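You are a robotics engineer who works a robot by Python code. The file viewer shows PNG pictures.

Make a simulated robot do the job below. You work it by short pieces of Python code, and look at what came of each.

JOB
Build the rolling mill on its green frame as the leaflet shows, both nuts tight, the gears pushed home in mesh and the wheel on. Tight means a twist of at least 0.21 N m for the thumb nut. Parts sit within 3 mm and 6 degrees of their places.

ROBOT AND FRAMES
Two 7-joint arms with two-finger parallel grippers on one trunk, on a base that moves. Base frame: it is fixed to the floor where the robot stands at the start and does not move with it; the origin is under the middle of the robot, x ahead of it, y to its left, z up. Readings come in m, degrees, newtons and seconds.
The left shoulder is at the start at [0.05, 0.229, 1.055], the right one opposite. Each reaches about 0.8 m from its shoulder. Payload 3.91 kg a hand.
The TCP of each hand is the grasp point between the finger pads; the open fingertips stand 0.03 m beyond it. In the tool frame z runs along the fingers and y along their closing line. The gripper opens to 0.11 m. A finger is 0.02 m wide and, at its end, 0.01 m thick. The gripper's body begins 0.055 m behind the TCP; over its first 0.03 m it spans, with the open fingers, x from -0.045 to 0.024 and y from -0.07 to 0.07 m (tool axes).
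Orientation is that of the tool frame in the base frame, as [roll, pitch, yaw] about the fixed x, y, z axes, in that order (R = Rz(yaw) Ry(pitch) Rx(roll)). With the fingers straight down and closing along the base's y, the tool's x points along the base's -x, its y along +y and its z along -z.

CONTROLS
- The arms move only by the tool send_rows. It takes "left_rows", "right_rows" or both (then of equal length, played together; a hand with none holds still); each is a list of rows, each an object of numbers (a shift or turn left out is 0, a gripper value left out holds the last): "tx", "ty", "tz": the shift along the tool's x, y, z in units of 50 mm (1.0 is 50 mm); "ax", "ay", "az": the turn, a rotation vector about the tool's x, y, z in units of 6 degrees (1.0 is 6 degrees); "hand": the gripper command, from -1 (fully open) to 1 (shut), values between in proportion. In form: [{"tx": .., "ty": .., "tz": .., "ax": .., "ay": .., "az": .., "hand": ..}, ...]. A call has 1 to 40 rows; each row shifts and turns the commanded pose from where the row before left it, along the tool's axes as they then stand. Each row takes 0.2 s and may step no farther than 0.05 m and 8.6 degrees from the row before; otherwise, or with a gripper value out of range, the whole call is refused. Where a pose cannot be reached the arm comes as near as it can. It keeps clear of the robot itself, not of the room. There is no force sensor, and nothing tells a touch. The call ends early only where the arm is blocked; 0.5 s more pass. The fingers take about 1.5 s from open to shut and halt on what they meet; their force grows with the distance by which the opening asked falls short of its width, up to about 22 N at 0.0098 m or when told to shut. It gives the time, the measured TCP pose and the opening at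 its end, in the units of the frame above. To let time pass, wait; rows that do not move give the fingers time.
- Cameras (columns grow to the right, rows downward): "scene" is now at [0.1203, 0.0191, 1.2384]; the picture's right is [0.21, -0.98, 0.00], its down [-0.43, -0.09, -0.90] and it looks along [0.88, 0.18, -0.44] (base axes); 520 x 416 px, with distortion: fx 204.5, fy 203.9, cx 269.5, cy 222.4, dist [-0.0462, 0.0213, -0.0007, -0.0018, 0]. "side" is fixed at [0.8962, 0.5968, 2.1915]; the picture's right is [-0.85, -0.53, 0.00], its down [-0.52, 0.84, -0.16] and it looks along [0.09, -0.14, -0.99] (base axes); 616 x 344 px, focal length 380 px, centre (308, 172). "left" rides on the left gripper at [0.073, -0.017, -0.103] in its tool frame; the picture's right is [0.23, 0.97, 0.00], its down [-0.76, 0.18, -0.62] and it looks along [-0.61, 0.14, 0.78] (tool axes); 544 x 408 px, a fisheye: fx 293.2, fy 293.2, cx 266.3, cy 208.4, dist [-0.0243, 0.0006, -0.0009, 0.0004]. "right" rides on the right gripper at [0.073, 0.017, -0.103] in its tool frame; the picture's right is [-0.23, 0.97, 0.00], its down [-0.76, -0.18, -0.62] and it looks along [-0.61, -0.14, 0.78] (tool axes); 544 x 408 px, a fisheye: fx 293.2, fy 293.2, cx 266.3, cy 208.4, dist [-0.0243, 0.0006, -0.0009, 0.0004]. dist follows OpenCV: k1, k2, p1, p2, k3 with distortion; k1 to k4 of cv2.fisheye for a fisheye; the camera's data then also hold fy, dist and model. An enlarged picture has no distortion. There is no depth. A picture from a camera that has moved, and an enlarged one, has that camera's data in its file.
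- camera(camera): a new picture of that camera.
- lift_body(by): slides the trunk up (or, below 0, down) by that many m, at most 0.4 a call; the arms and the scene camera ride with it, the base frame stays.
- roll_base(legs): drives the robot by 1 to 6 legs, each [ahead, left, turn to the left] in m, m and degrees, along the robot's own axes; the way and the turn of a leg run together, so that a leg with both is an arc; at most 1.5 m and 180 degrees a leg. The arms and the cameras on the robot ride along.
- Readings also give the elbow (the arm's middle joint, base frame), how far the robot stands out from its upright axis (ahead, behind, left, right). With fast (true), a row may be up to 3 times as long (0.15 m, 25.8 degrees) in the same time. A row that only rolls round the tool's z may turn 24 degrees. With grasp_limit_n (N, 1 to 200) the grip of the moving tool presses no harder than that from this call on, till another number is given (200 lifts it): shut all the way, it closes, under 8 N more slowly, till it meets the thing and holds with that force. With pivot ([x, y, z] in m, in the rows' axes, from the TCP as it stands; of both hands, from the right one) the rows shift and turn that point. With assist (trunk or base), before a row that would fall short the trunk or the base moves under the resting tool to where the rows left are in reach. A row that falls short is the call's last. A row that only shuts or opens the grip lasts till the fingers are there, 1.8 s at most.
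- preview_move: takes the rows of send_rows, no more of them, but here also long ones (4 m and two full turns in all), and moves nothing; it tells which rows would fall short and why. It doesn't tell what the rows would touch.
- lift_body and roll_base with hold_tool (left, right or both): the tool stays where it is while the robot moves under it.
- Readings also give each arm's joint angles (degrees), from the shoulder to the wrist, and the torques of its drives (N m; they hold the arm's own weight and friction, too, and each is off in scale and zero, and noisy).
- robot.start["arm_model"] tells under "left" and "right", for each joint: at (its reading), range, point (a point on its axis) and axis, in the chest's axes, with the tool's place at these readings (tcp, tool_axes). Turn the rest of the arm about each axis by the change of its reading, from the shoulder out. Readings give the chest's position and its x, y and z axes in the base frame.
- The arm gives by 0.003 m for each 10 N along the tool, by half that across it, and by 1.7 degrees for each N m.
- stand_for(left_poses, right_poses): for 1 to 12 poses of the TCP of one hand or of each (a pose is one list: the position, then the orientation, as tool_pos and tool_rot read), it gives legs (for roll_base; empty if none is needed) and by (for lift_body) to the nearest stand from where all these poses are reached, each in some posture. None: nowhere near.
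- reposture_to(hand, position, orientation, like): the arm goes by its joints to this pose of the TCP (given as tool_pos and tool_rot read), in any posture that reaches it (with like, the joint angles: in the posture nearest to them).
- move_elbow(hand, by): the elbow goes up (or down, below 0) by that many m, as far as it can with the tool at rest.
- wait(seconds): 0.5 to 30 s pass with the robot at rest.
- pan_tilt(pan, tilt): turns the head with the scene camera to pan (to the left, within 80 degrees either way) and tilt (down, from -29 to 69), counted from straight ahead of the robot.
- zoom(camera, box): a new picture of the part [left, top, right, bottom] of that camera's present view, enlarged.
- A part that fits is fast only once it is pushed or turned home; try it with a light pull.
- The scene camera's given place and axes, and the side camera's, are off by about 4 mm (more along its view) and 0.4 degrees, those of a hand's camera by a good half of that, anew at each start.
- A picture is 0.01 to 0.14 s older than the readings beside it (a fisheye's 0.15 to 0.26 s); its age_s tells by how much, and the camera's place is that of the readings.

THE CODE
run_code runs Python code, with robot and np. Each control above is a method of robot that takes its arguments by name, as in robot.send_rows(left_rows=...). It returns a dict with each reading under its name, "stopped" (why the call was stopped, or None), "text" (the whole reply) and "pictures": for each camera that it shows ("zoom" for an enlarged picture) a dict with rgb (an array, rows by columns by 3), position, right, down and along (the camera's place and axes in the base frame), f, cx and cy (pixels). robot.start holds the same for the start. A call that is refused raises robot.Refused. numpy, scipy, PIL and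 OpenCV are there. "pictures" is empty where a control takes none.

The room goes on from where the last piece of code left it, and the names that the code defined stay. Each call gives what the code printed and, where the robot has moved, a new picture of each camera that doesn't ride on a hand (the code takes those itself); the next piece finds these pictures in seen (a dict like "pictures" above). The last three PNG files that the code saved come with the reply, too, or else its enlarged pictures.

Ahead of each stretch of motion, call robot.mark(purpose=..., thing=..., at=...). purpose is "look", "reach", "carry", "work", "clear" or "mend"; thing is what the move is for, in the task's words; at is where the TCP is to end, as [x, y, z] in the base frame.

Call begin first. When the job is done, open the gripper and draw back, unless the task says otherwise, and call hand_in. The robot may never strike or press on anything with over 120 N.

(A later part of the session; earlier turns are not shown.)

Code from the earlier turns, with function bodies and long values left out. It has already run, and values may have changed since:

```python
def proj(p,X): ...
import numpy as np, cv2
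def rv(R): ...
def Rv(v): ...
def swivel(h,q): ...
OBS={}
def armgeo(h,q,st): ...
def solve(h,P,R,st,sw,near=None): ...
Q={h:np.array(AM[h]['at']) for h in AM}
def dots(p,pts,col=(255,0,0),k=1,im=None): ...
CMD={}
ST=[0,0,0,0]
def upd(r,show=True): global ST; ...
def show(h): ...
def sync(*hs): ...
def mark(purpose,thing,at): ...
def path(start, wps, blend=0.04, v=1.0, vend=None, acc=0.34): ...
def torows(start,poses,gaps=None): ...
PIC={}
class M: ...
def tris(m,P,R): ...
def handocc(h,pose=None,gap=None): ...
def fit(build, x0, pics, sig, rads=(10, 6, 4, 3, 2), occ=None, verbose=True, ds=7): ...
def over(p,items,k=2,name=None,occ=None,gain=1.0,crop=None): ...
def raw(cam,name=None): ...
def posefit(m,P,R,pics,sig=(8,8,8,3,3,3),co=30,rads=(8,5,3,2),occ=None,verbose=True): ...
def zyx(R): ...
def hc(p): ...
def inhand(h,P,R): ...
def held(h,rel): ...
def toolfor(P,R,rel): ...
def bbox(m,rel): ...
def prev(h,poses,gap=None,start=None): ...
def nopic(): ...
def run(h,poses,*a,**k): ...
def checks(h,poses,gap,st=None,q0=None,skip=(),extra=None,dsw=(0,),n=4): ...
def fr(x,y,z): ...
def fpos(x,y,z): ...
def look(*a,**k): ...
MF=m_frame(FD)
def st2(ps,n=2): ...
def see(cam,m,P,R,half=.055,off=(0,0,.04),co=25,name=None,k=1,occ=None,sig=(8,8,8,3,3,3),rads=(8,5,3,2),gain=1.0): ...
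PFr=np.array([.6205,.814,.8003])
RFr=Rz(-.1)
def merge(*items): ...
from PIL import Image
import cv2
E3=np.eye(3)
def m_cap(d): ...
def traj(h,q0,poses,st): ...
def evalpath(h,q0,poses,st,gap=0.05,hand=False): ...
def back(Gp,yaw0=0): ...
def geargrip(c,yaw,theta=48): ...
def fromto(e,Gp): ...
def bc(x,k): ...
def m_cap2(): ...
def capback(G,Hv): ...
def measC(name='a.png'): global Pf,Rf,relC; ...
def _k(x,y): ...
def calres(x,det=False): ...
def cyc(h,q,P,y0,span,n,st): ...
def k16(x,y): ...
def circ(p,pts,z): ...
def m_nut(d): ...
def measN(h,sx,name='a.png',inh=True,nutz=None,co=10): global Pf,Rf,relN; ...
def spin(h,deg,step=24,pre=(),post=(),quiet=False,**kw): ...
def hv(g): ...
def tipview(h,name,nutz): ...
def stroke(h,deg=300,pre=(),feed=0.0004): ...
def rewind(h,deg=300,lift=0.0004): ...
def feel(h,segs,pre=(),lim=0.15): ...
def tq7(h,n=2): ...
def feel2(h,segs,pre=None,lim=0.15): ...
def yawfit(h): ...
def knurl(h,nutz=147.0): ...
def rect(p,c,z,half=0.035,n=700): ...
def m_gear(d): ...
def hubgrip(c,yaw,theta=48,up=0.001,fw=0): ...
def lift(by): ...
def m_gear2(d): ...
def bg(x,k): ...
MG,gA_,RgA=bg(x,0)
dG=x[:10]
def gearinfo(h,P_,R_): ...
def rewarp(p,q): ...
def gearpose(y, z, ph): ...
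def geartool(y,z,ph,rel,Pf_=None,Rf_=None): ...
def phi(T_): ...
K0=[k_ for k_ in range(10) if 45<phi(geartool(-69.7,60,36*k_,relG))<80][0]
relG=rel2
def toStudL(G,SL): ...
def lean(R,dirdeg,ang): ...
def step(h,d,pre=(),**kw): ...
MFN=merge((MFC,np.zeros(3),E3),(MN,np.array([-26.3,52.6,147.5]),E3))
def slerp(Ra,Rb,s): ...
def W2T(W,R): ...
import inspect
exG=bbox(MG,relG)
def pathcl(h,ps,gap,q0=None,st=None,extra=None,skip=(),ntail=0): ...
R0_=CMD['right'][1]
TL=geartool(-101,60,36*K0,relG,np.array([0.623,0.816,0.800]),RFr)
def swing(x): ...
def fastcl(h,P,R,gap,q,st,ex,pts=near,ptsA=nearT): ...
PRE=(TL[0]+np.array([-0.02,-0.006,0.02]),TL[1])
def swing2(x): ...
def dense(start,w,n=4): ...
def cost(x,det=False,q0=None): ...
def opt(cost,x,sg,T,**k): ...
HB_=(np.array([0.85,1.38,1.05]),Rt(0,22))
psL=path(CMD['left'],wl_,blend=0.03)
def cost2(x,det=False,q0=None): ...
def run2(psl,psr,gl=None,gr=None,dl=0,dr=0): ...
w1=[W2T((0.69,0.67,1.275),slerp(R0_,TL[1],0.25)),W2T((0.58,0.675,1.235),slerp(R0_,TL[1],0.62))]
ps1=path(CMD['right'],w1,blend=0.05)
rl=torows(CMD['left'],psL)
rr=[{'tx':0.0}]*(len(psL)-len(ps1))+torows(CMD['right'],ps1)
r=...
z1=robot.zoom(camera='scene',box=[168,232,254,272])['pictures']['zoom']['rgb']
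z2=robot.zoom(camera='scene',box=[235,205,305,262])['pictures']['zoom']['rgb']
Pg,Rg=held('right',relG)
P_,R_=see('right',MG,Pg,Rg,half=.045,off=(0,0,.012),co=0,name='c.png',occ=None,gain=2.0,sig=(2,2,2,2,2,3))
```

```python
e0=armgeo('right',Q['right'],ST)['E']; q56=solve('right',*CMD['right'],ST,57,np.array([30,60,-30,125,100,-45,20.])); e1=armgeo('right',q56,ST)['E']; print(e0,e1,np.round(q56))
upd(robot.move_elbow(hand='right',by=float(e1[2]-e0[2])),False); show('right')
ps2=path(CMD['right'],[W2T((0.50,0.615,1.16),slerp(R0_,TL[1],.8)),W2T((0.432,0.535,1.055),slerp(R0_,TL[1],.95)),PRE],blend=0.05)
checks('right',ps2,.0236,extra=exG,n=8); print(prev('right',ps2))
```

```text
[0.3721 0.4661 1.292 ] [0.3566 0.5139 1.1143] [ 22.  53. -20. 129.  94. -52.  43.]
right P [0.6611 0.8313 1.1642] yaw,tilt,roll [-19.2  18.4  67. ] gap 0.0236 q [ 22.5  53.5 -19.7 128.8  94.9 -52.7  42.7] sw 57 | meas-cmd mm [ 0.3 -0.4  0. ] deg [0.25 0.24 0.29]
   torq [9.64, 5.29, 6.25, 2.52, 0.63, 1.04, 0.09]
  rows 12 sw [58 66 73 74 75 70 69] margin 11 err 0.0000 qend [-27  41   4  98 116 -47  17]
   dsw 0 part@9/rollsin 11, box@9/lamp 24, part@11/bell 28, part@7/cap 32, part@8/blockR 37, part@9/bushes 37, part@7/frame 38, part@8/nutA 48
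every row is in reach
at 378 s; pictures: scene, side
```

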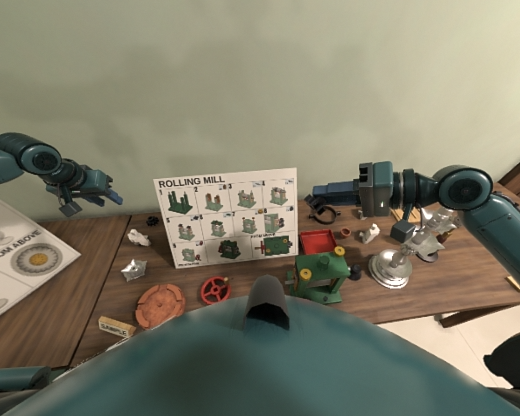

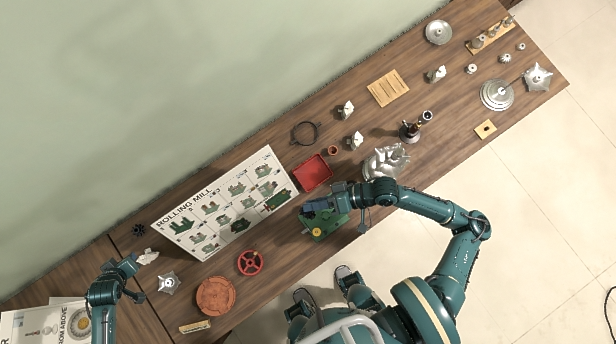

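```python
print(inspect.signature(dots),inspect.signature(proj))
def ovpts(p,pts,name,k=2,col=(255,0,255)):
    im=cv2.resize(p['rgb'],None,fx=k,fy=k,interpolation=cv2.INTER_CUBIC).copy()
    d=pts-p['position']; uv=np.stack([d@p['right'],d@p['down']],1)/(d@p['along'])[:,None]*p['f']+[p['cx'],p['cy']]
    for a,b in uv: cv2.circle(im,(int(a*k),int(b*k)),1,col,-1)
    Image.fromarray(im).save(name)
pts=np.vstack([OBS['lamp'],OBS['bell']])
p=look('scene',(0.64,0.57,0.95),0.22); ovpts(p,pts,'a.png')
p=look('side',(0.64,0.6,0.9),0.13); ovpts(p,pts,'b.png')
p=raw('right'); Image.fromarray(p['rgb']).save('c.png')
```

```text
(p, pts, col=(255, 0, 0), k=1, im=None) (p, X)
at 378 s; pictures: a.png, b.png, c.png
```

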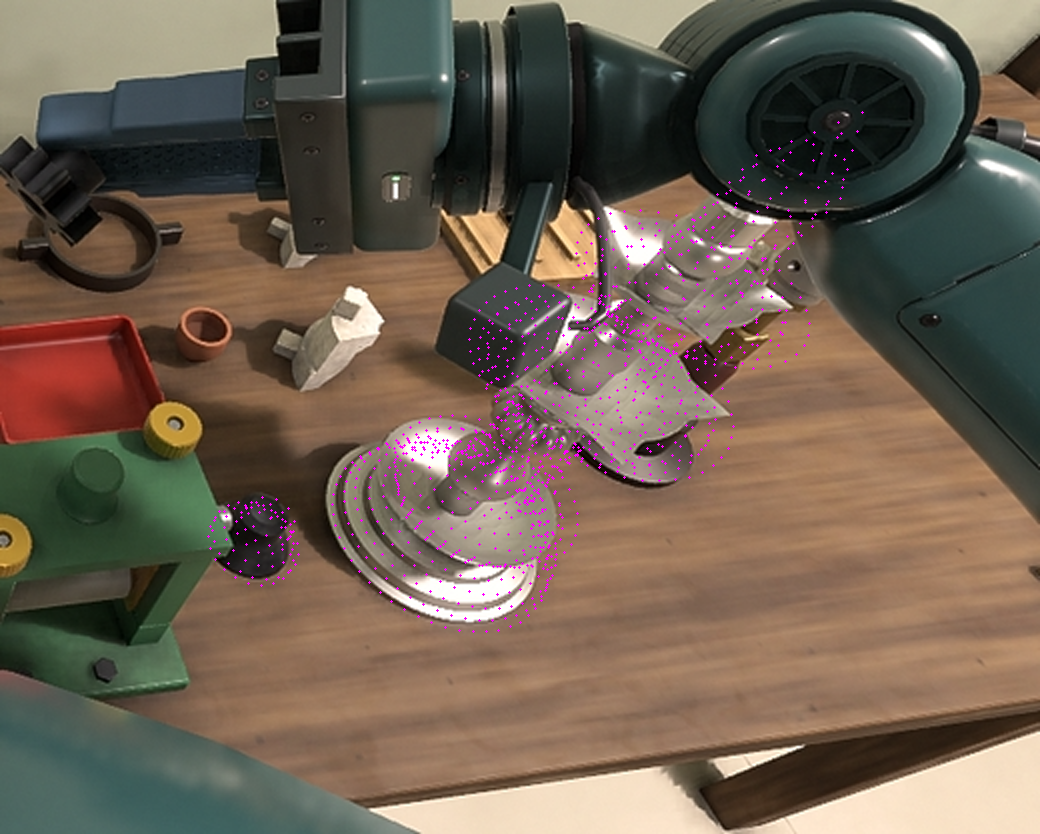

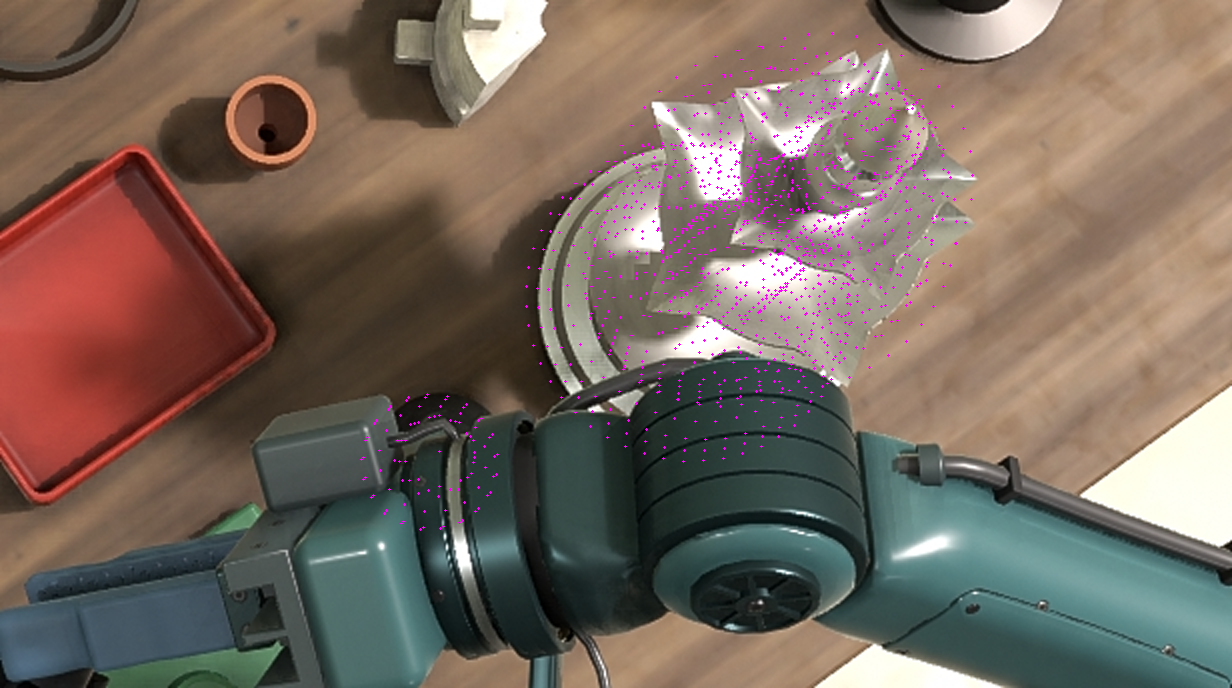

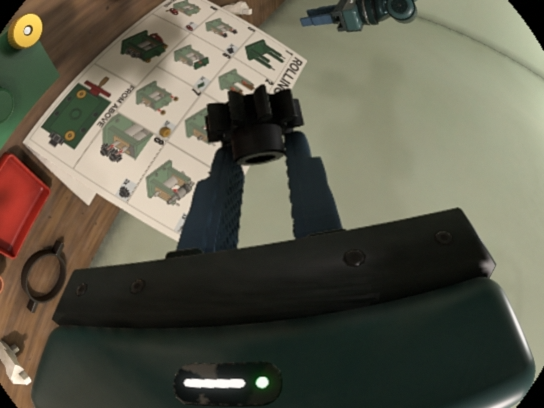

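```python
ps2=path(CMD['right'],[W2T((0.50,0.615,1.16),slerp(R0_,TL[1],.8)),W2T((0.430,0.535,1.055),slerp(R0_,TL[1],.95)),PRE],blend=0.05,v=0.75)
checks('right',ps2,.0236,extra=exG,n=5)
r=run('right',st2(ps2))
p=look('right',fr(0,-80,75),0.085); PIC['gI0']=p; Pg,Rg=held('right',relG)
over(hc(p),[(MFN,np.array([0.623,0.816,0.800]),RFr),(MG,Pg,Rg)],2,'a.png',gain=1.5)
Image.fromarray(raw('right')['rgb']).save('b.png')
```

```text
rows 14 sw [58 66 72 73 75 74 70 69] margin 11 err 0.0000 qend [-27  41   4  98 115 -48  18]
   dsw 0 part@11/rollsin 11, box@12/lamp 24, part@13/bell 28, part@8/cap 29, part@10/blockR 37
t 381.3 stand [ 0.2814  1.0026  1.2813 -7.5   ]
right P [0.5912 0.6694 0.8894] yaw,tilt,roll [-52.5 -19.7  66.1] gap 0.0236 q [-25.9  40.6   4.2  98.5 114.5 -48.4  18.5] sw 68 | meas-cmd mm [-0.4  3.5  2.3] deg [0.08 0.17 0.37]
   torq [2.03, 7.68, 5.66, 5.34, 1.32, -0.02, 0.08]
at 381 s; pictures: scene, side, a.png, b.png
```

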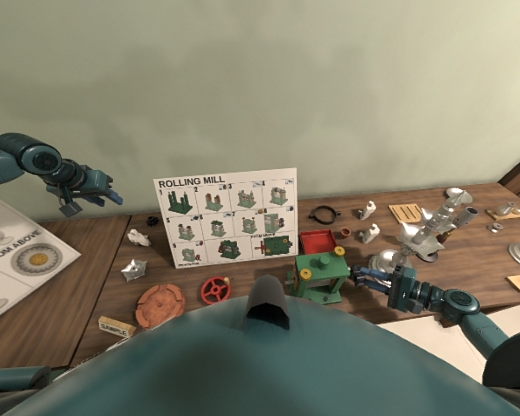

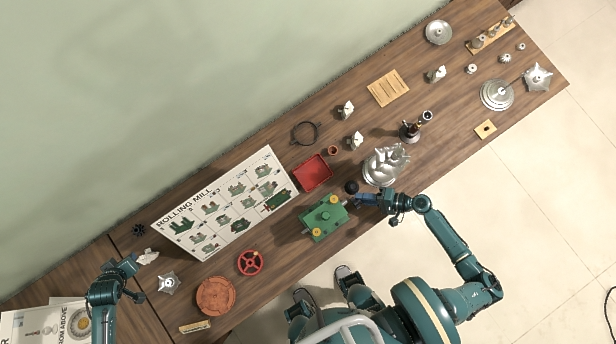

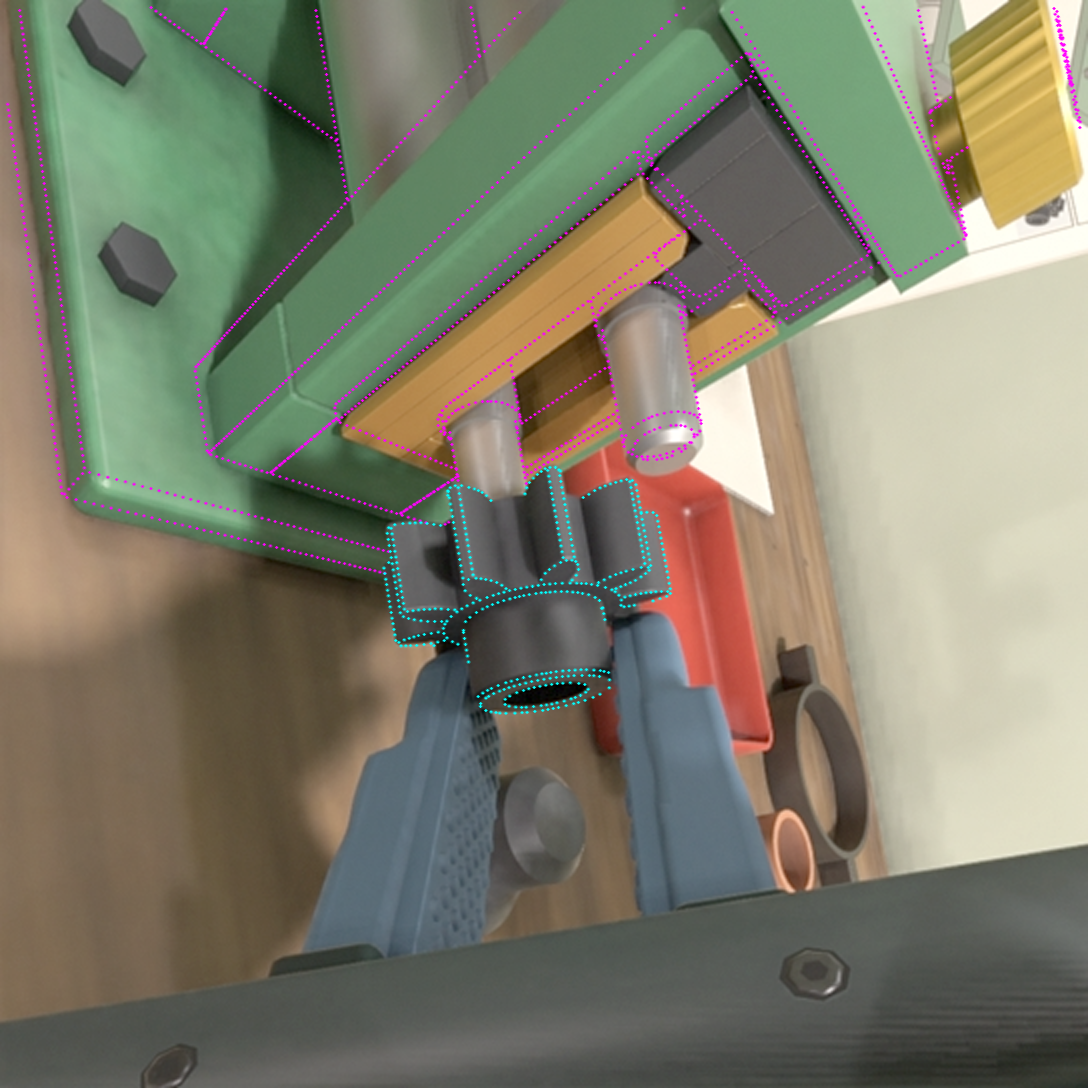

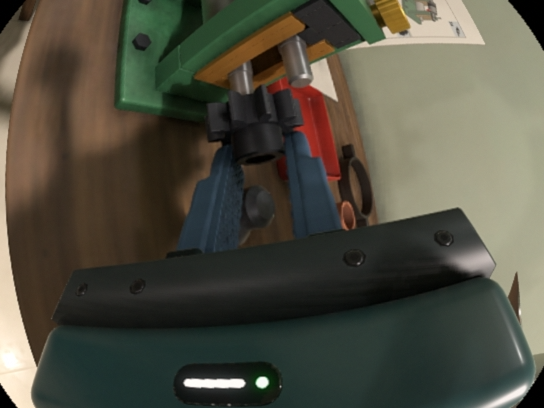

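```python
MS=M(); MS.cyl((0,0),6.944,-92.67+1.48,-69.0,ax=1,ends=(1,0)); MS.ring((0,0),6.944-1.48,-92.67,1); MS.cyl((0,0),8.03,-69.0,-66.5,ax=1,ends=(1,0))
Pf,Rf=np.array([0.623,0.816,0.800]),RFr.copy()
def gframe(P_,R_):
    g=Rf.T@(P_-Pf)*1000; Rg_=Rf.T@R_; ph=np.degrees(np.arctan2(-Rg_[0,0],Rg_[2,0]))
    return g,np.degrees(Rg_[[0,2],2]),(ph+18)%36-18
def measG(h='right',name='a.png',co=6,stubs=(),inh=True,extra=None,zc=80):
    global Pf,Rf,relG
    P_,R_=held(h,relG)
    pg=look(h,P_+R_@[0,0,.012],.04); P_,R_=posefit(MG,P_,R_,[hc(pg)],sig=(1,1,1,1,1,2),co=0,rads=(6,4,3,2),verbose=False)
    d=inhand(h,P_,R_); print('slip mm',((d[0]-relG[0])*1000).round(2),'deg',np.degrees(rv(relG[1].T@d[1])).round(2))
    if inh: relG=d
    pw=look(h,fpos(-10,-55,75),0.10); pz=look(h,fpos(0,-75,zc),0.05); nopic()
    oc=tris(MG,P_,R_)
    if extra is not None: oc=np.concatenate([oc,tris(extra,Pf,Rf)])
    Pf,Rf=posefit(MFN,Pf,Rf,[hc(pw),hc(pz)],sig=(3,3,3,.6,.6,.8),co=co,rads=(10,6,4,3,2),occ=oc)
    g,t,ph=gframe(P_,R_); print('frame',Pf,zyx(Rf),' gear in frame',g.round(2),'axis tilt x,z',t.round(2),'phase %.1f'%ph)
    items=[(MFN,Pf,Rf),(MG,P_,R_)]
    for z in stubs:
        x=fit(lambda x,k:(MS,fpos(x[0],x[1],z+x[2]),Rf),np.zeros(3),[hc(pz)],(.3,1.5,1),(6,4,3,2),np.concatenate([oc,tris(MF,Pf,Rf)]),False); print('  stub',z,x.round(2)); items.append((MS,fpos(x[0],x[1],z+x[2]),Rf))
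    over(hc(pz),items,2,name,gain=1.5); PIC['pz']=pz; PIC['pw']=pw
    return P_,R_
P_,R_=measG(stubs=(60,100),co=14); over(hc(PIC['pw']),[(MFN,Pf,Rf),(MG,P_,R_)],2,'b.png',gain=1.5)
```

```text
slip mm [ 0.1  -0.06  0.15] deg [-0.12  0.11  0.15]
fit [ 1.69  0.37 -0.86 -0.25  0.16 -0.78] 
 sd [0.1  0.08 0.09 0.05 0.06 0.06] ['n575 med0.59', 'n593 med0.77']
frame [0.625  0.8129 0.7992] [-0.88  0.16 -0.25]  gear in frame [ -20.79 -104.39   80.19] axis tilt x,z [ 0.82 -0.41] phase 0.3
  stub 60 [-0.06  0.64 -0.34]
  stub 100 [ 0.07  0.19 -0.17]
at 381 s; pictures: z.png, a.png, b.png
```

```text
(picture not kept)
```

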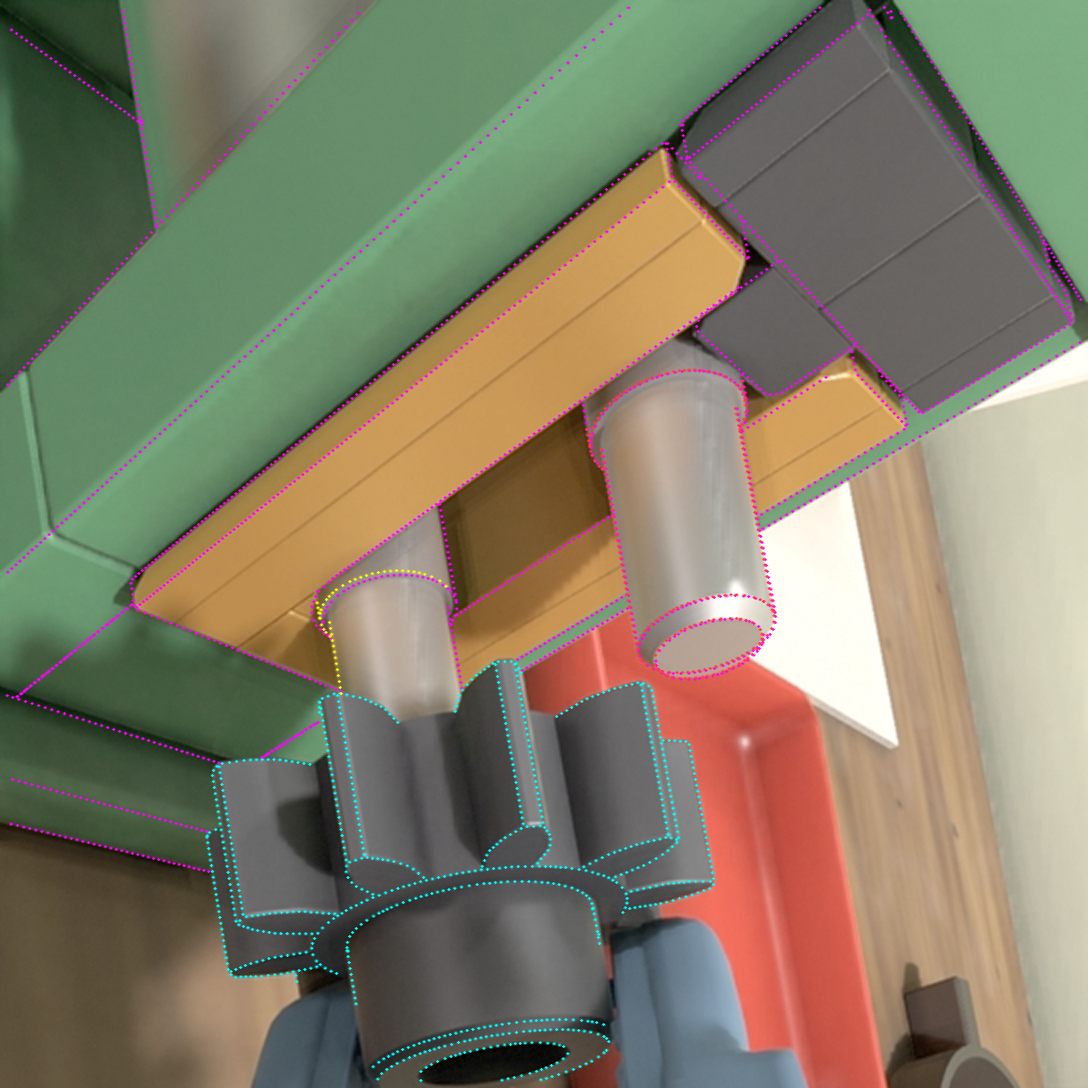

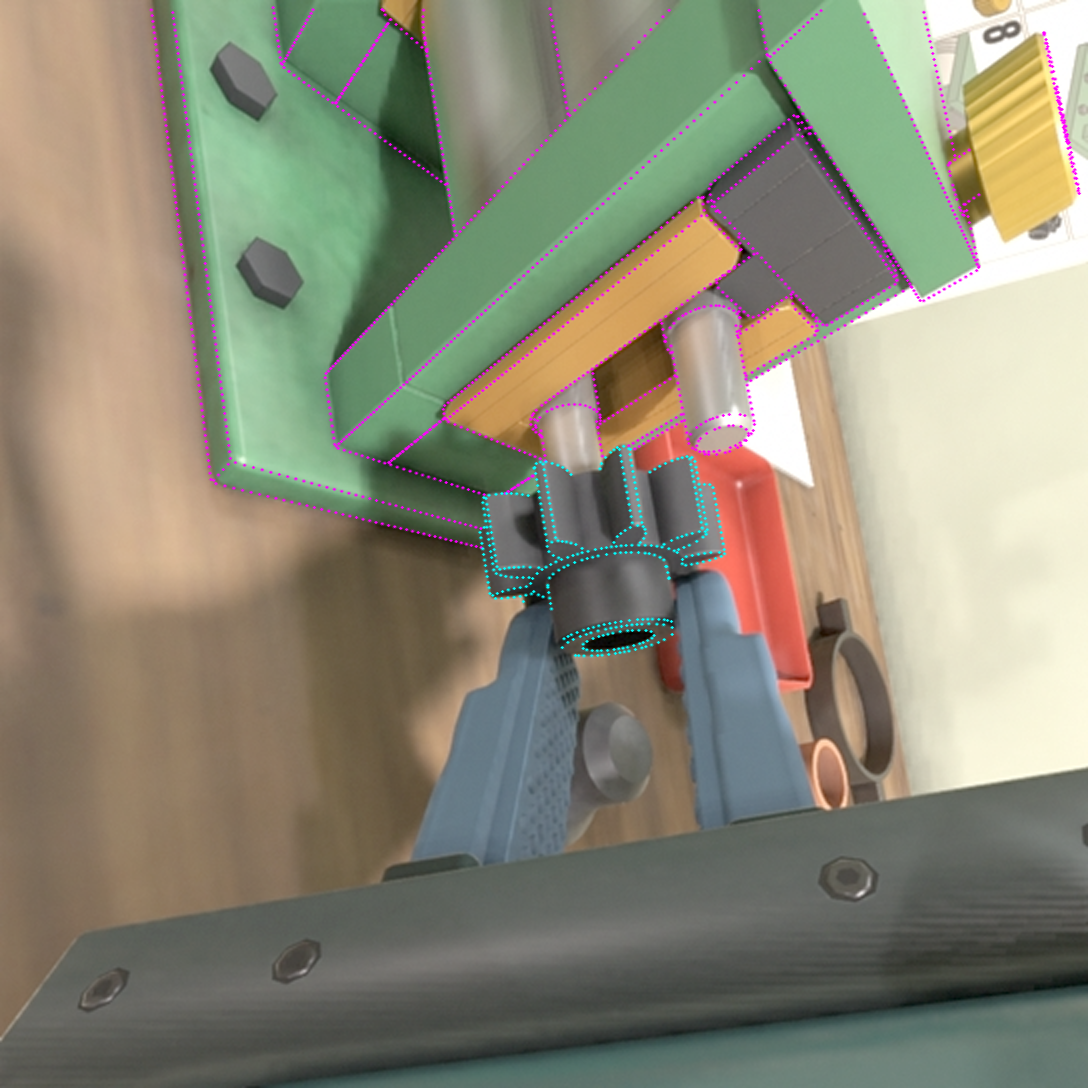

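```python
def gt(x,y,z,ph=36*K0):
    p_,r_=gearpose(y,z,ph); p_=p_+np.array([x*1e-3,0,0]); return toolfor(Pf+Rf@p_,Rf@r_,relG)
ps=path(CMD['right'],[gt(-3,-100,63),gt(0,-96,59.8)],blend=0.01,v=0.4)
checks('right',ps,.0236,extra=bbox(MG,relG),skip=('rollsin',),n=6)
r=run('right',st2(ps)); P_,R_=measG(stubs=(60,100))
```

```text
rows 3 sw [67 65 64 64] margin 41 err 0.0000 qend [-21  38   0  94 112 -47  18]
   dsw 0 part@2/bell 9, mot@2/lamp 23, part@2/frame 25, part@2/table 28, part@2/bushes 29, part@0/blockR 38
t 382.4 stand [ 0.2814  1.0026  1.2813 -7.5   ]
right P [0.6109 0.6747 0.8665] yaw,tilt,roll [-53.3 -19.9  65.8] gap 0.0236 q [-20.2  38.3  -0.2  93.5 112.4 -47.6  18.3] sw 64 | meas-cmd mm [-1.   0.6 -0.5] deg [0.48 0.2  0.48]
   torq [3.08, 7.48, 5.19, 5.4, 1.33, -0.05, 0.05]
slip mm [ 0.03  0.   -0.12] deg [-0.02 -0.03  0.01]
fit [ 0.83 -0.3  -0.22 -0.22 -0.27 -0.21] 
 sd [0.12 0.09 0.11 0.07 0.09 0.07] ['n505 med0.63', 'n526 med0.60']
frame [0.6263 0.8146 0.7997] [-1.09 -0.11 -0.46]  gear in frame [ -0.7  -98.03  59.03] axis tilt x,z [ 0.24 -0.2 ] phase -0.3
  stub 60 [-0.1   0.38 -0.19]
  stub 100 [ 0.15  0.18 -0.04]
at 382 s; pictures: scene, side, z.png, a.png
```

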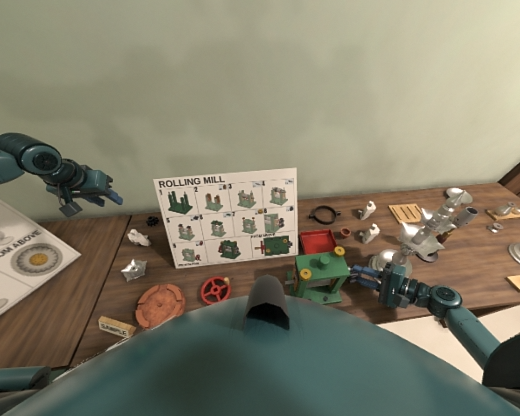

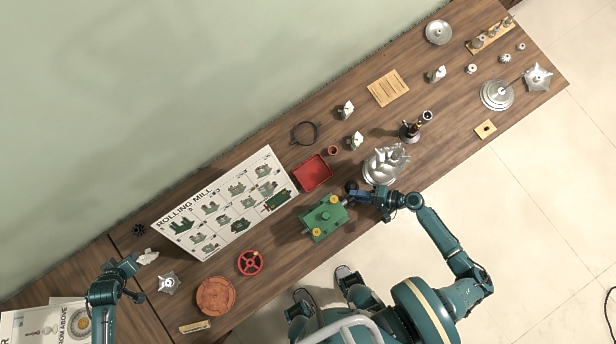

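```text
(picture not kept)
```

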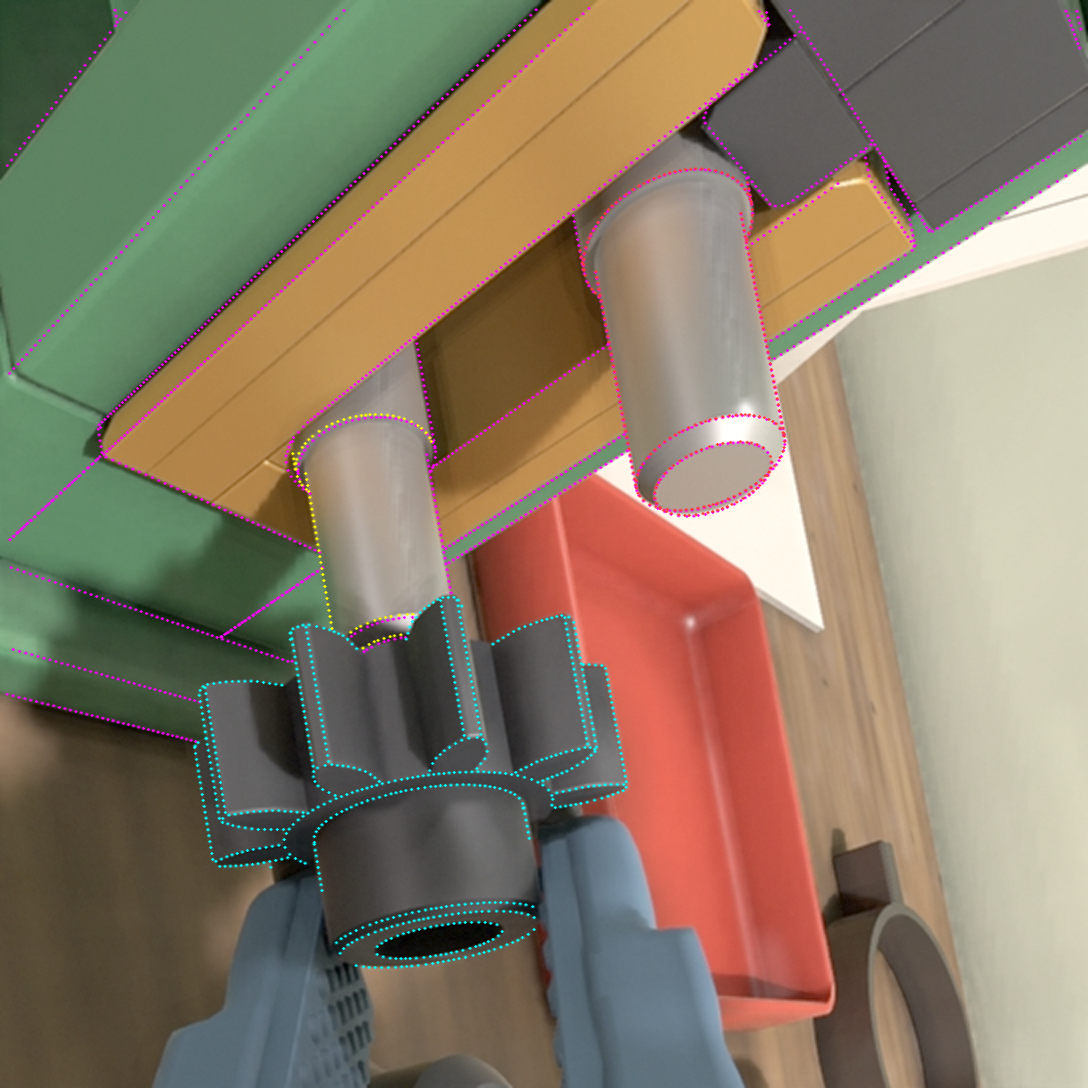

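```python
mark('work','gear',gt(0,-69.7,59.8)[0])
ps=[gt(0,-96.5,59.8),gt(0,-94,59.8),gt(0,-91,59.8),gt(0,-88,59.8),gt(0,-87,59.8)]
r=run('right',st2(ps)); P_,R_=measG(stubs=(60,))
```

```text
t 383.9 stand [ 0.2816  1.0023  1.2813 -7.5   ]
right P [0.6128 0.6841 0.8684] yaw,tilt,roll [-53.4 -18.9  65.5] gap 0.0236 q [-20.7  38.   -1.   95.3 110.7 -45.6  19.1] sw 63 | meas-cmd mm [ 0.1 -1.1  0.6] deg [-0.29  0.1   0.72]
   torq [2.07, 5.51, 3.6, 5.78, 1.44, -0.6, 0.0]
slip mm [-0.64 -0.09  0.61] deg [ 2.26 -0.02 -0.46]
fit [-0.97 -0.66  1.36  0.64 -0.11 -0.06] 
 sd [0.12 0.09 0.08 0.06 0.07 0.07] ['n509 med0.69', 'n539 med0.73']
frame [0.6255 0.8166 0.8015] [-1.15 -0.21  0.17]  gear in frame [  1.69 -88.37  58.45] axis tilt x,z [-1.75  1.99] phase -0.6
  stub 60 [-0.05  0.47 -0.27]
at 384 s; pictures: scene, side, z.png, a.png
```

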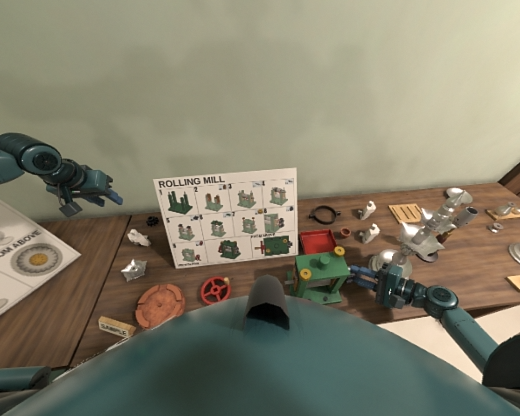

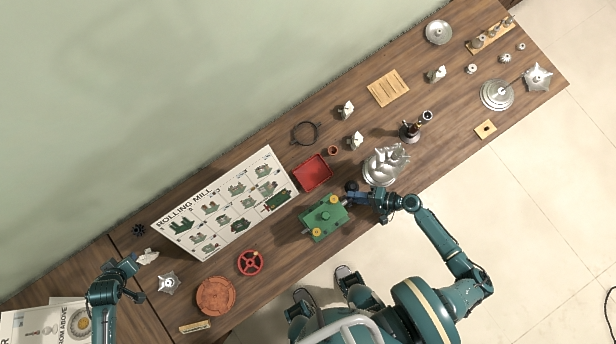

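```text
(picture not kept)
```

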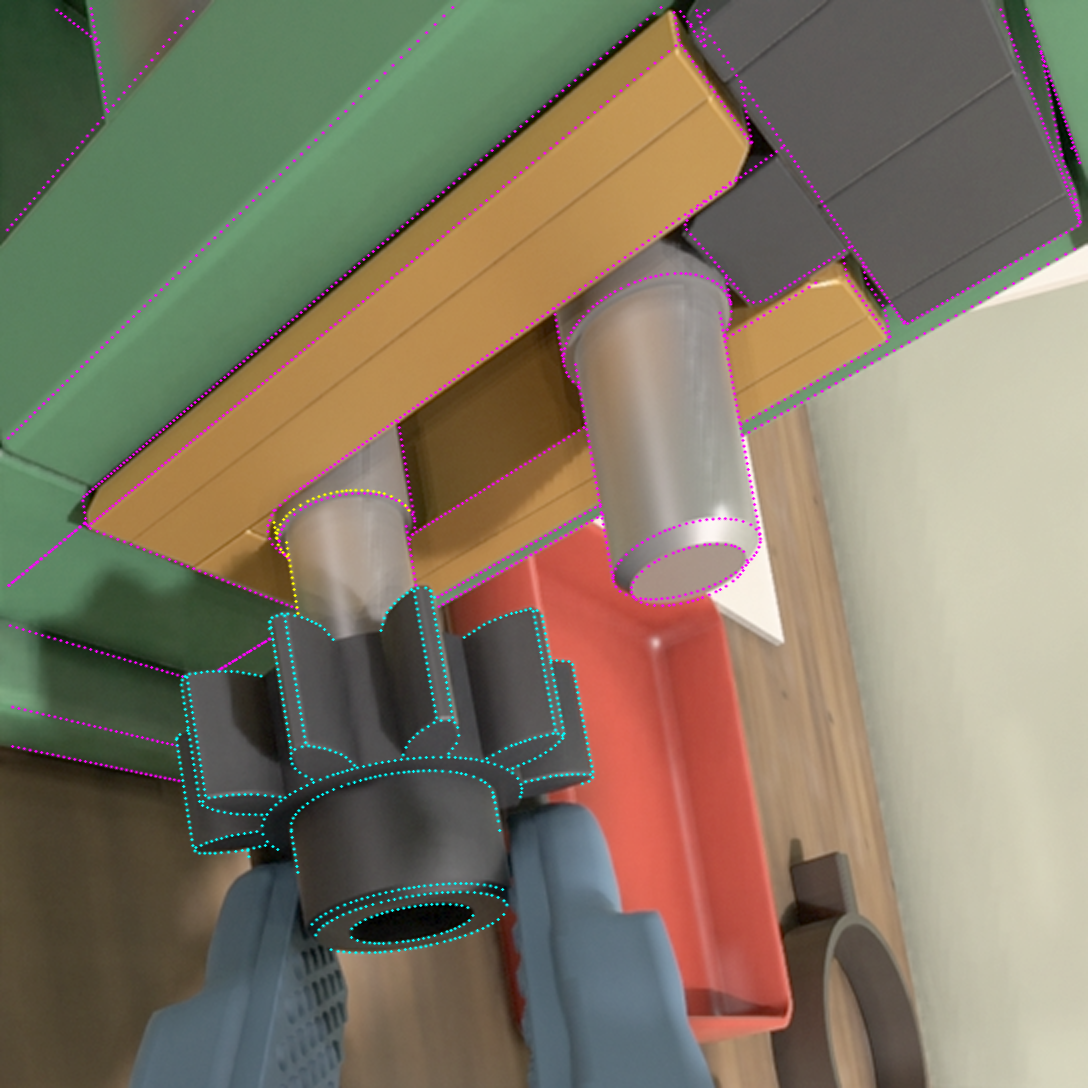

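```python
def xcheck(cam,g,Rg_f,name,half=0.06,c=(0,-70,85),gain=1.6,m=None):
    m=m or MG
    p=look(cam,fr(*c),half); pw=look(cam,fr(0,0,85),0.11); nopic()
    P1,R1=posefit(MFN,PFr,RFr,[pw,p],sig=(6,6,6,.7,.7,.7),co=25,rads=(10,6,4,3,2),verbose=False)
    P2=P1+R1@(g*1e-3); R2=R1@Rg_f
    Pc,Rc=CMD['right']; Ph,Rh=toolfor(P2,R2,relG)
    oc=np.concatenate([tris(MFN,P1,R1),handocc('right',(Ph,Rh),0.0236)])
    d=R1.T@(P2-p['position']); d/=np.linalg.norm(d); e1=np.cross(d,[0,1,0]); e1/=np.linalg.norm(e1); e2=np.array([0,1.,0])
    x=fit(lambda x,k:(m,P2+R1@(e1*x[0]+e2*x[1])*1e-3,R2),np.zeros(2),[p],(2,2),(8,5,3,2),oc,True)
    print(cam,'view dir',d.round(2),'shift along',e1.round(2),x.round(2))
    over(p,[(MFN,P1,R1),(m,P2+R1@(e1*x[0]+e2*x[1])*1e-3,R2)],2,name,gain=gain); return p
g=gframe(P_,R_)[0]
xcheck('side',g,Rf.T@R_,'a.png',half=.04); xcheck('scene',g,Rf.T@R_,'b.png',half=.05)
```

```text
fit [-2.8  -1.22] 
 sd [0.2  0.19] ['n84 med0.53']
side view dir [ 0.01 -0.12 -0.99] shift along [ 1.   -0.    0.01] [-2.8  -1.22]
fit [-1.53 -1.93] 
 sd [0.16 0.22] ['n63 med0.40']
scene view dir [ 0.36 -0.39 -0.85] shift along [ 0.92 -0.    0.39] [-1.53 -1.93]
at 384 s; pictures: a.png, z.png, b.png
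```

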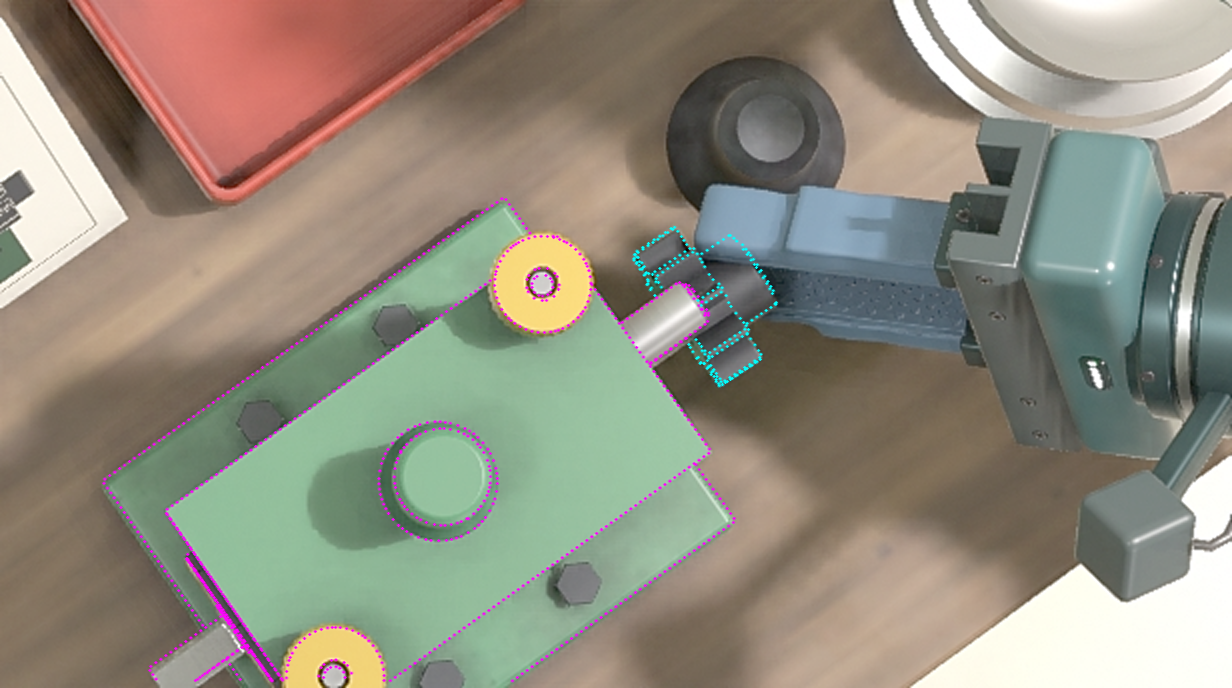

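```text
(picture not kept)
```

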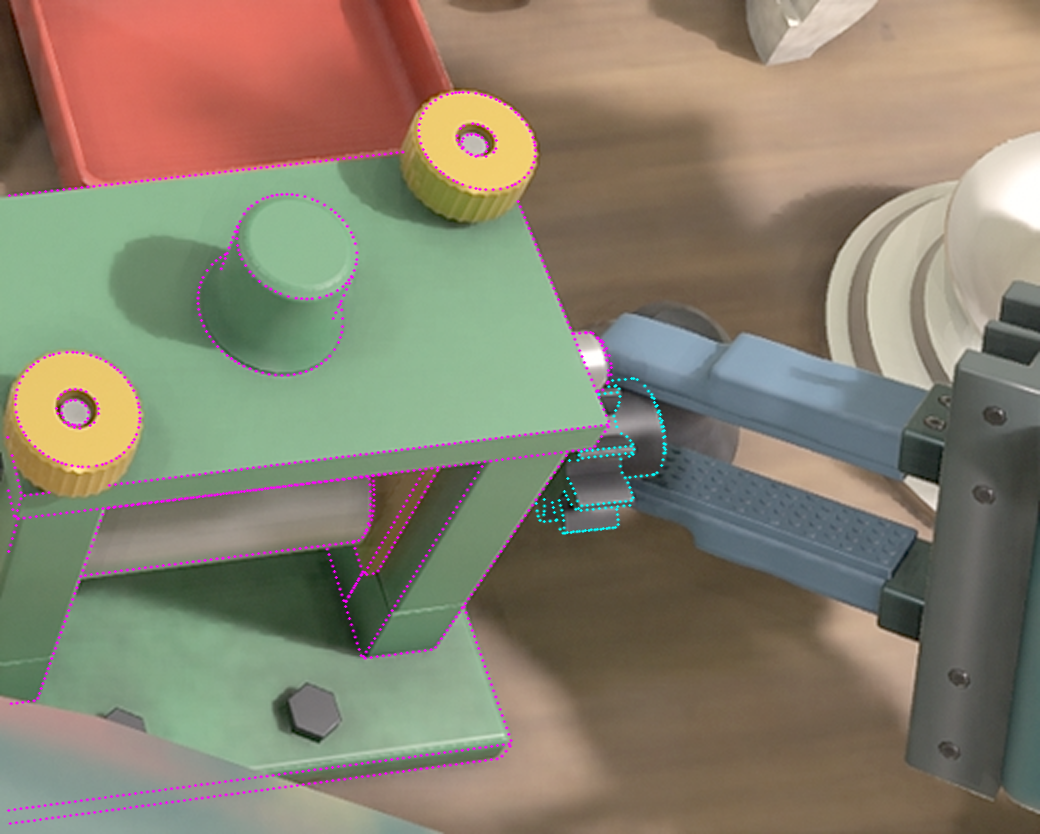

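```python
def fixedviews(c=(0,-70,85),cams=(('side',.04),('scene',.05))):
    out=[]
    for cam,half in cams:
        p=look(cam,fr(*c),half); pw=look(cam,fr(0,0,85),0.11)
        P1,R1=posefit(MFN,PFr,RFr,[pw,p],sig=(6,6,6,.7,.7,.7),co=25,rads=(10,6,4,3,2),verbose=False)
        q=dict(p); A=Rf@R1.T
        q['position']=Pf+A@(p['position']-P1)
        for k_ in ('right','down','along'): q[k_]=A@p[k_]
        out.append(q)
    nopic(); return out
FV=fixedviews(); pg=hc(look('right',P_+R_@[0,0,.012],.04))
Rel0=relG
ocH=np.concatenate([tris(MFN,Pf,Rf),handocc('right',CMD['right'],0.0236)])
_c={}
def mscaled(s):
    s=round(float(s),5)
    if s not in _c: _c[s]=merge((MG,(0,0,0),E3*s)); _c[s].C=[(a,b,r*s) for a,b,r in _c[s].C]
    return _c[s]
cam0=pg['position']
def bld(x,k):
    s=1+x[6]/100; return mscaled(s),cam0+(P_-cam0)*s+x[:3]*1e-3,Rv(np.radians(x[3:6]))@R_
x=fit(bld,np.array([0,0,0,0,0,0,-2.]),[pg]+FV,(2,2,2,2,2,2,3),(6,4,3,2),ocH)
m_,P2,R2=bld(x,0); print(gframe(P2,R2))
over(FV[0],[(MFN,Pf,Rf),(m_,P2,R2)],2,'a.png',gain=1.6,occ=ocH); over(FV[1],[(MFN,Pf,Rf),(m_,P2,R2)],2,'b.png',gain=1.6,occ=ocH); over(pg,[(m_,P2,R2)],2,'c.png',gain=1.6)
```

```text
fit [-0.09 -0.04  0.06 -0.02  0.03 -0.03 -2.37] 
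 sd [1.33 0.68 1.04 0.13 0.15 0.14 1.23] ['n377 med0.40', 'n81 med0.77', 'n61 med0.71']
(array([ -0.9326, -89.7726,  60.5326]), array([-1.774,  2.017]), np.float64(-0.5897666556404033))
at 384 s; pictures: a.png, b.png, c.png
```

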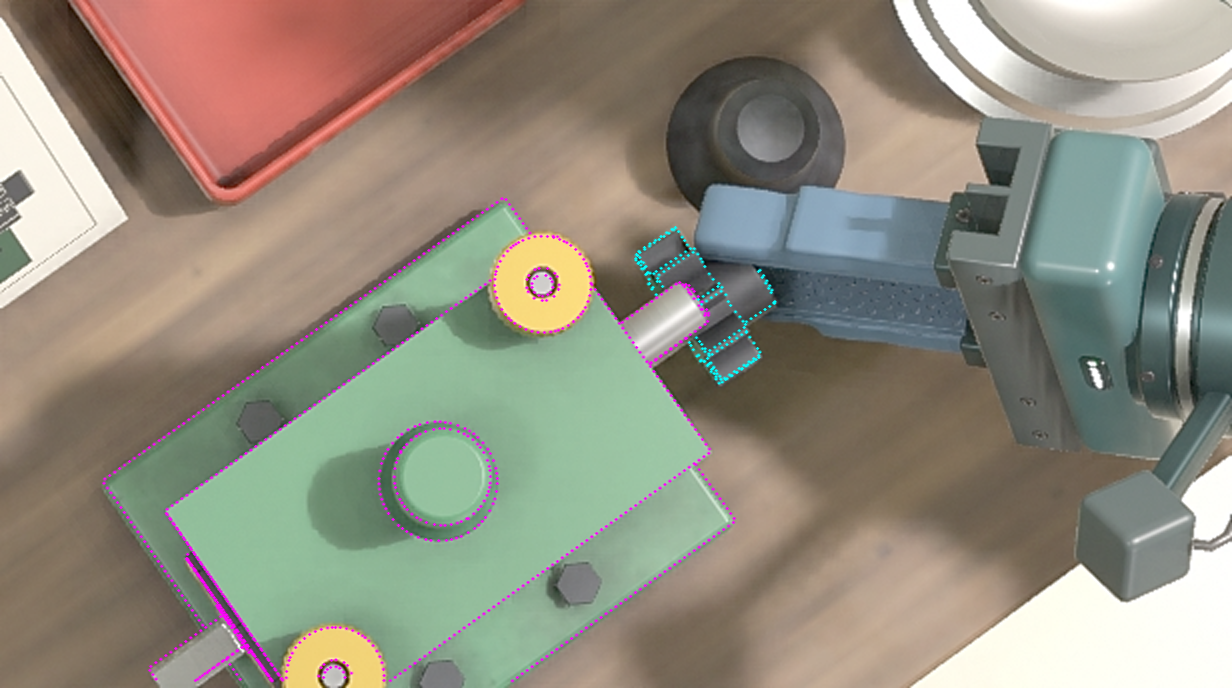

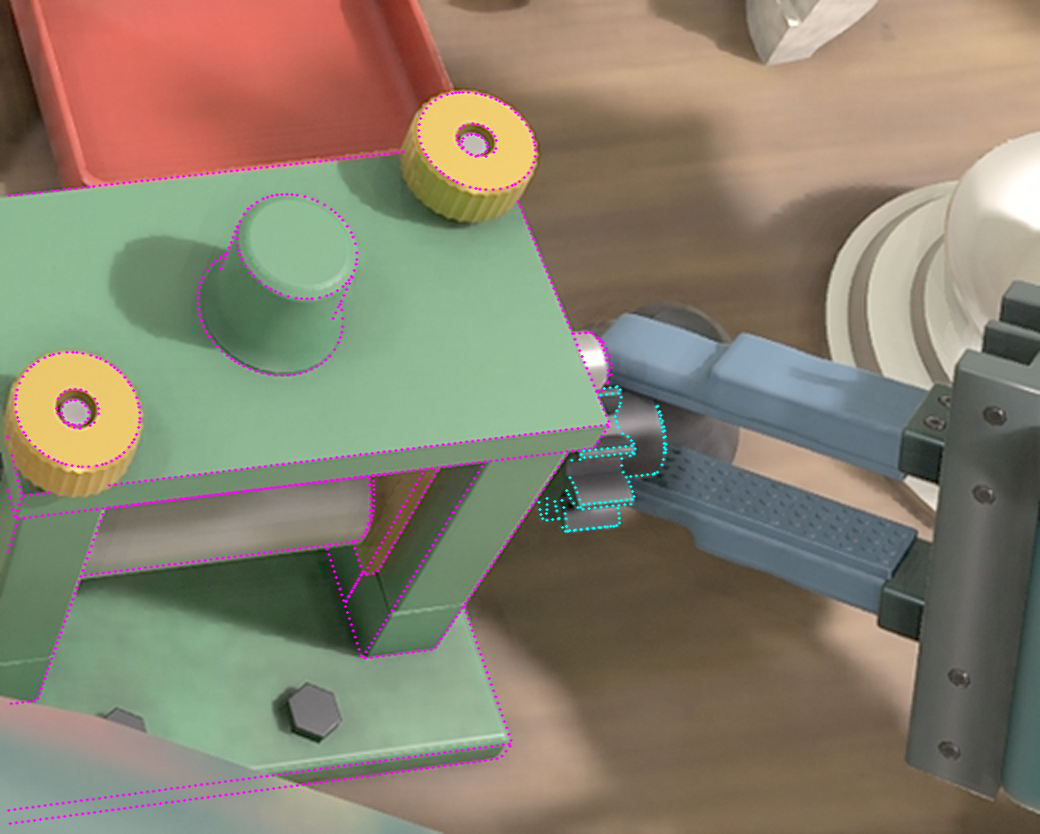

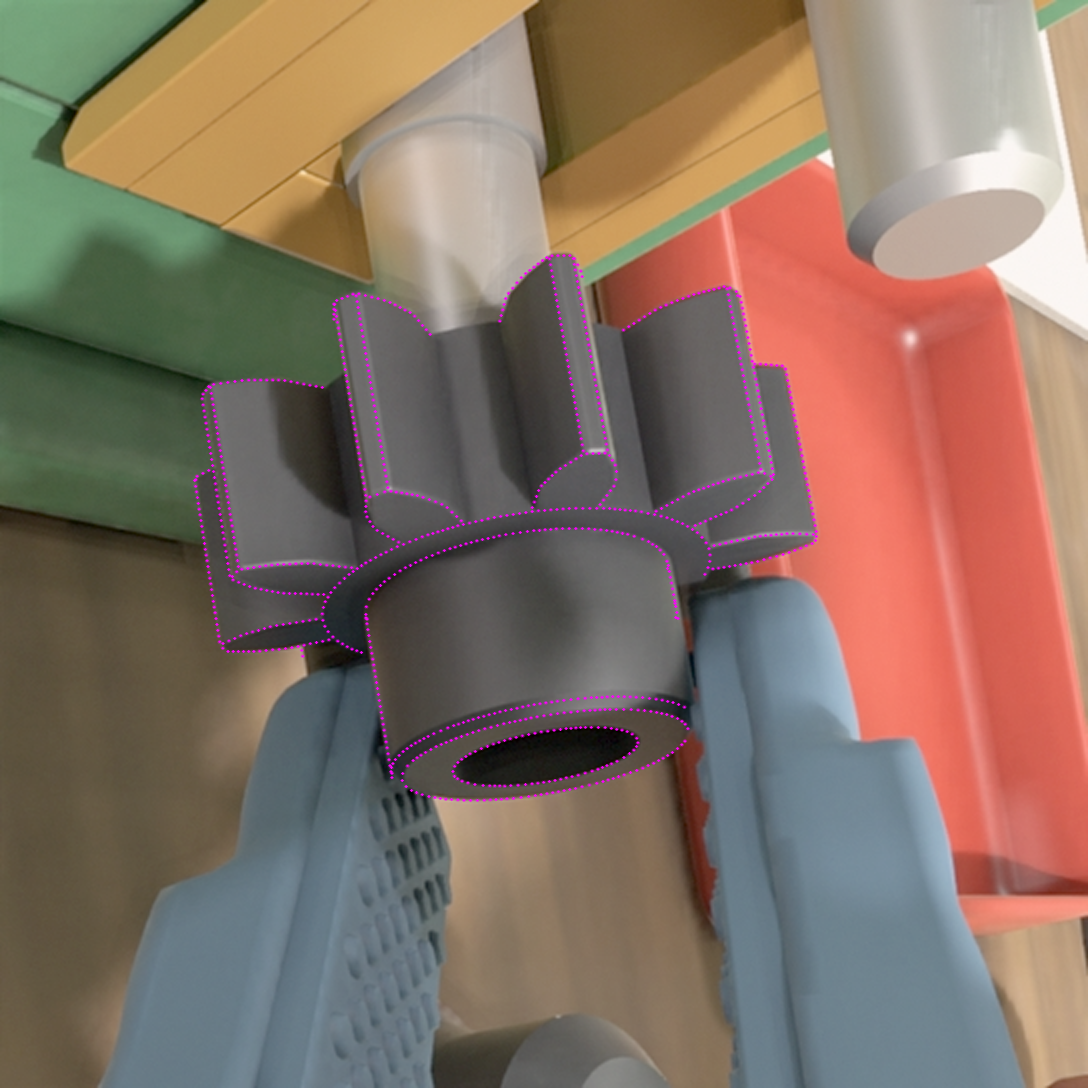

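```python
MG0=MG; dG0=dG.copy(); MG=mscaled(0.9763); dG=dG0*0.9763; relG=inhand('right',P2,R2)
def fshift(h,*d): return (CMD[h][0]+Rf@np.array(d)*1e-3,CMD[h][1])
ps=[fshift('right',1.5,0,-1.3),fshift('right',2.3,1,-2),fshift('right',2.3,3.5,-2),fshift('right',2.3,6,-2),fshift('right',2.3,8,-2)]
r=run('right',st2(ps)); P_,R_=measG(stubs=(60,))
```

```text
t 385.4 stand [ 0.2813  1.0026  1.2813 -7.5   ]
right P [0.6132 0.6935 0.8654] yaw,tilt,roll [-53.6 -19.3  65.7] gap 0.0236 q [-20.4  37.2  -2.   95.8 109.7 -44.5  19.8] sw 62 | meas-cmd mm [-1.8  0.3 -0.4] deg [0.14 0.18 0.46]
   torq [3.7, 6.66, 4.17, 4.79, 1.05, -0.1, 0.03]
slip mm [ 1.21  0.06 -1.23] deg [-4.63 -0.29 -0.91]
fit [ 0.18  0.31 -0.14 -0.07  0.03  0.46] 
 sd [0.12 0.1  0.08 0.06 0.07 0.07] ['n468 med0.61', 'n527 med0.78']
frame [0.6255 0.8151 0.801 ] [-0.69 -0.18  0.1 ]  gear in frame [ -0.81 -80.23  59.79] axis tilt x,z [ 1.64 -0.61] phase -1.5
  stub 60 [-0.01 -0.39 -0.29]
at 385 s; pictures: scene, side, z.png, a.png
```

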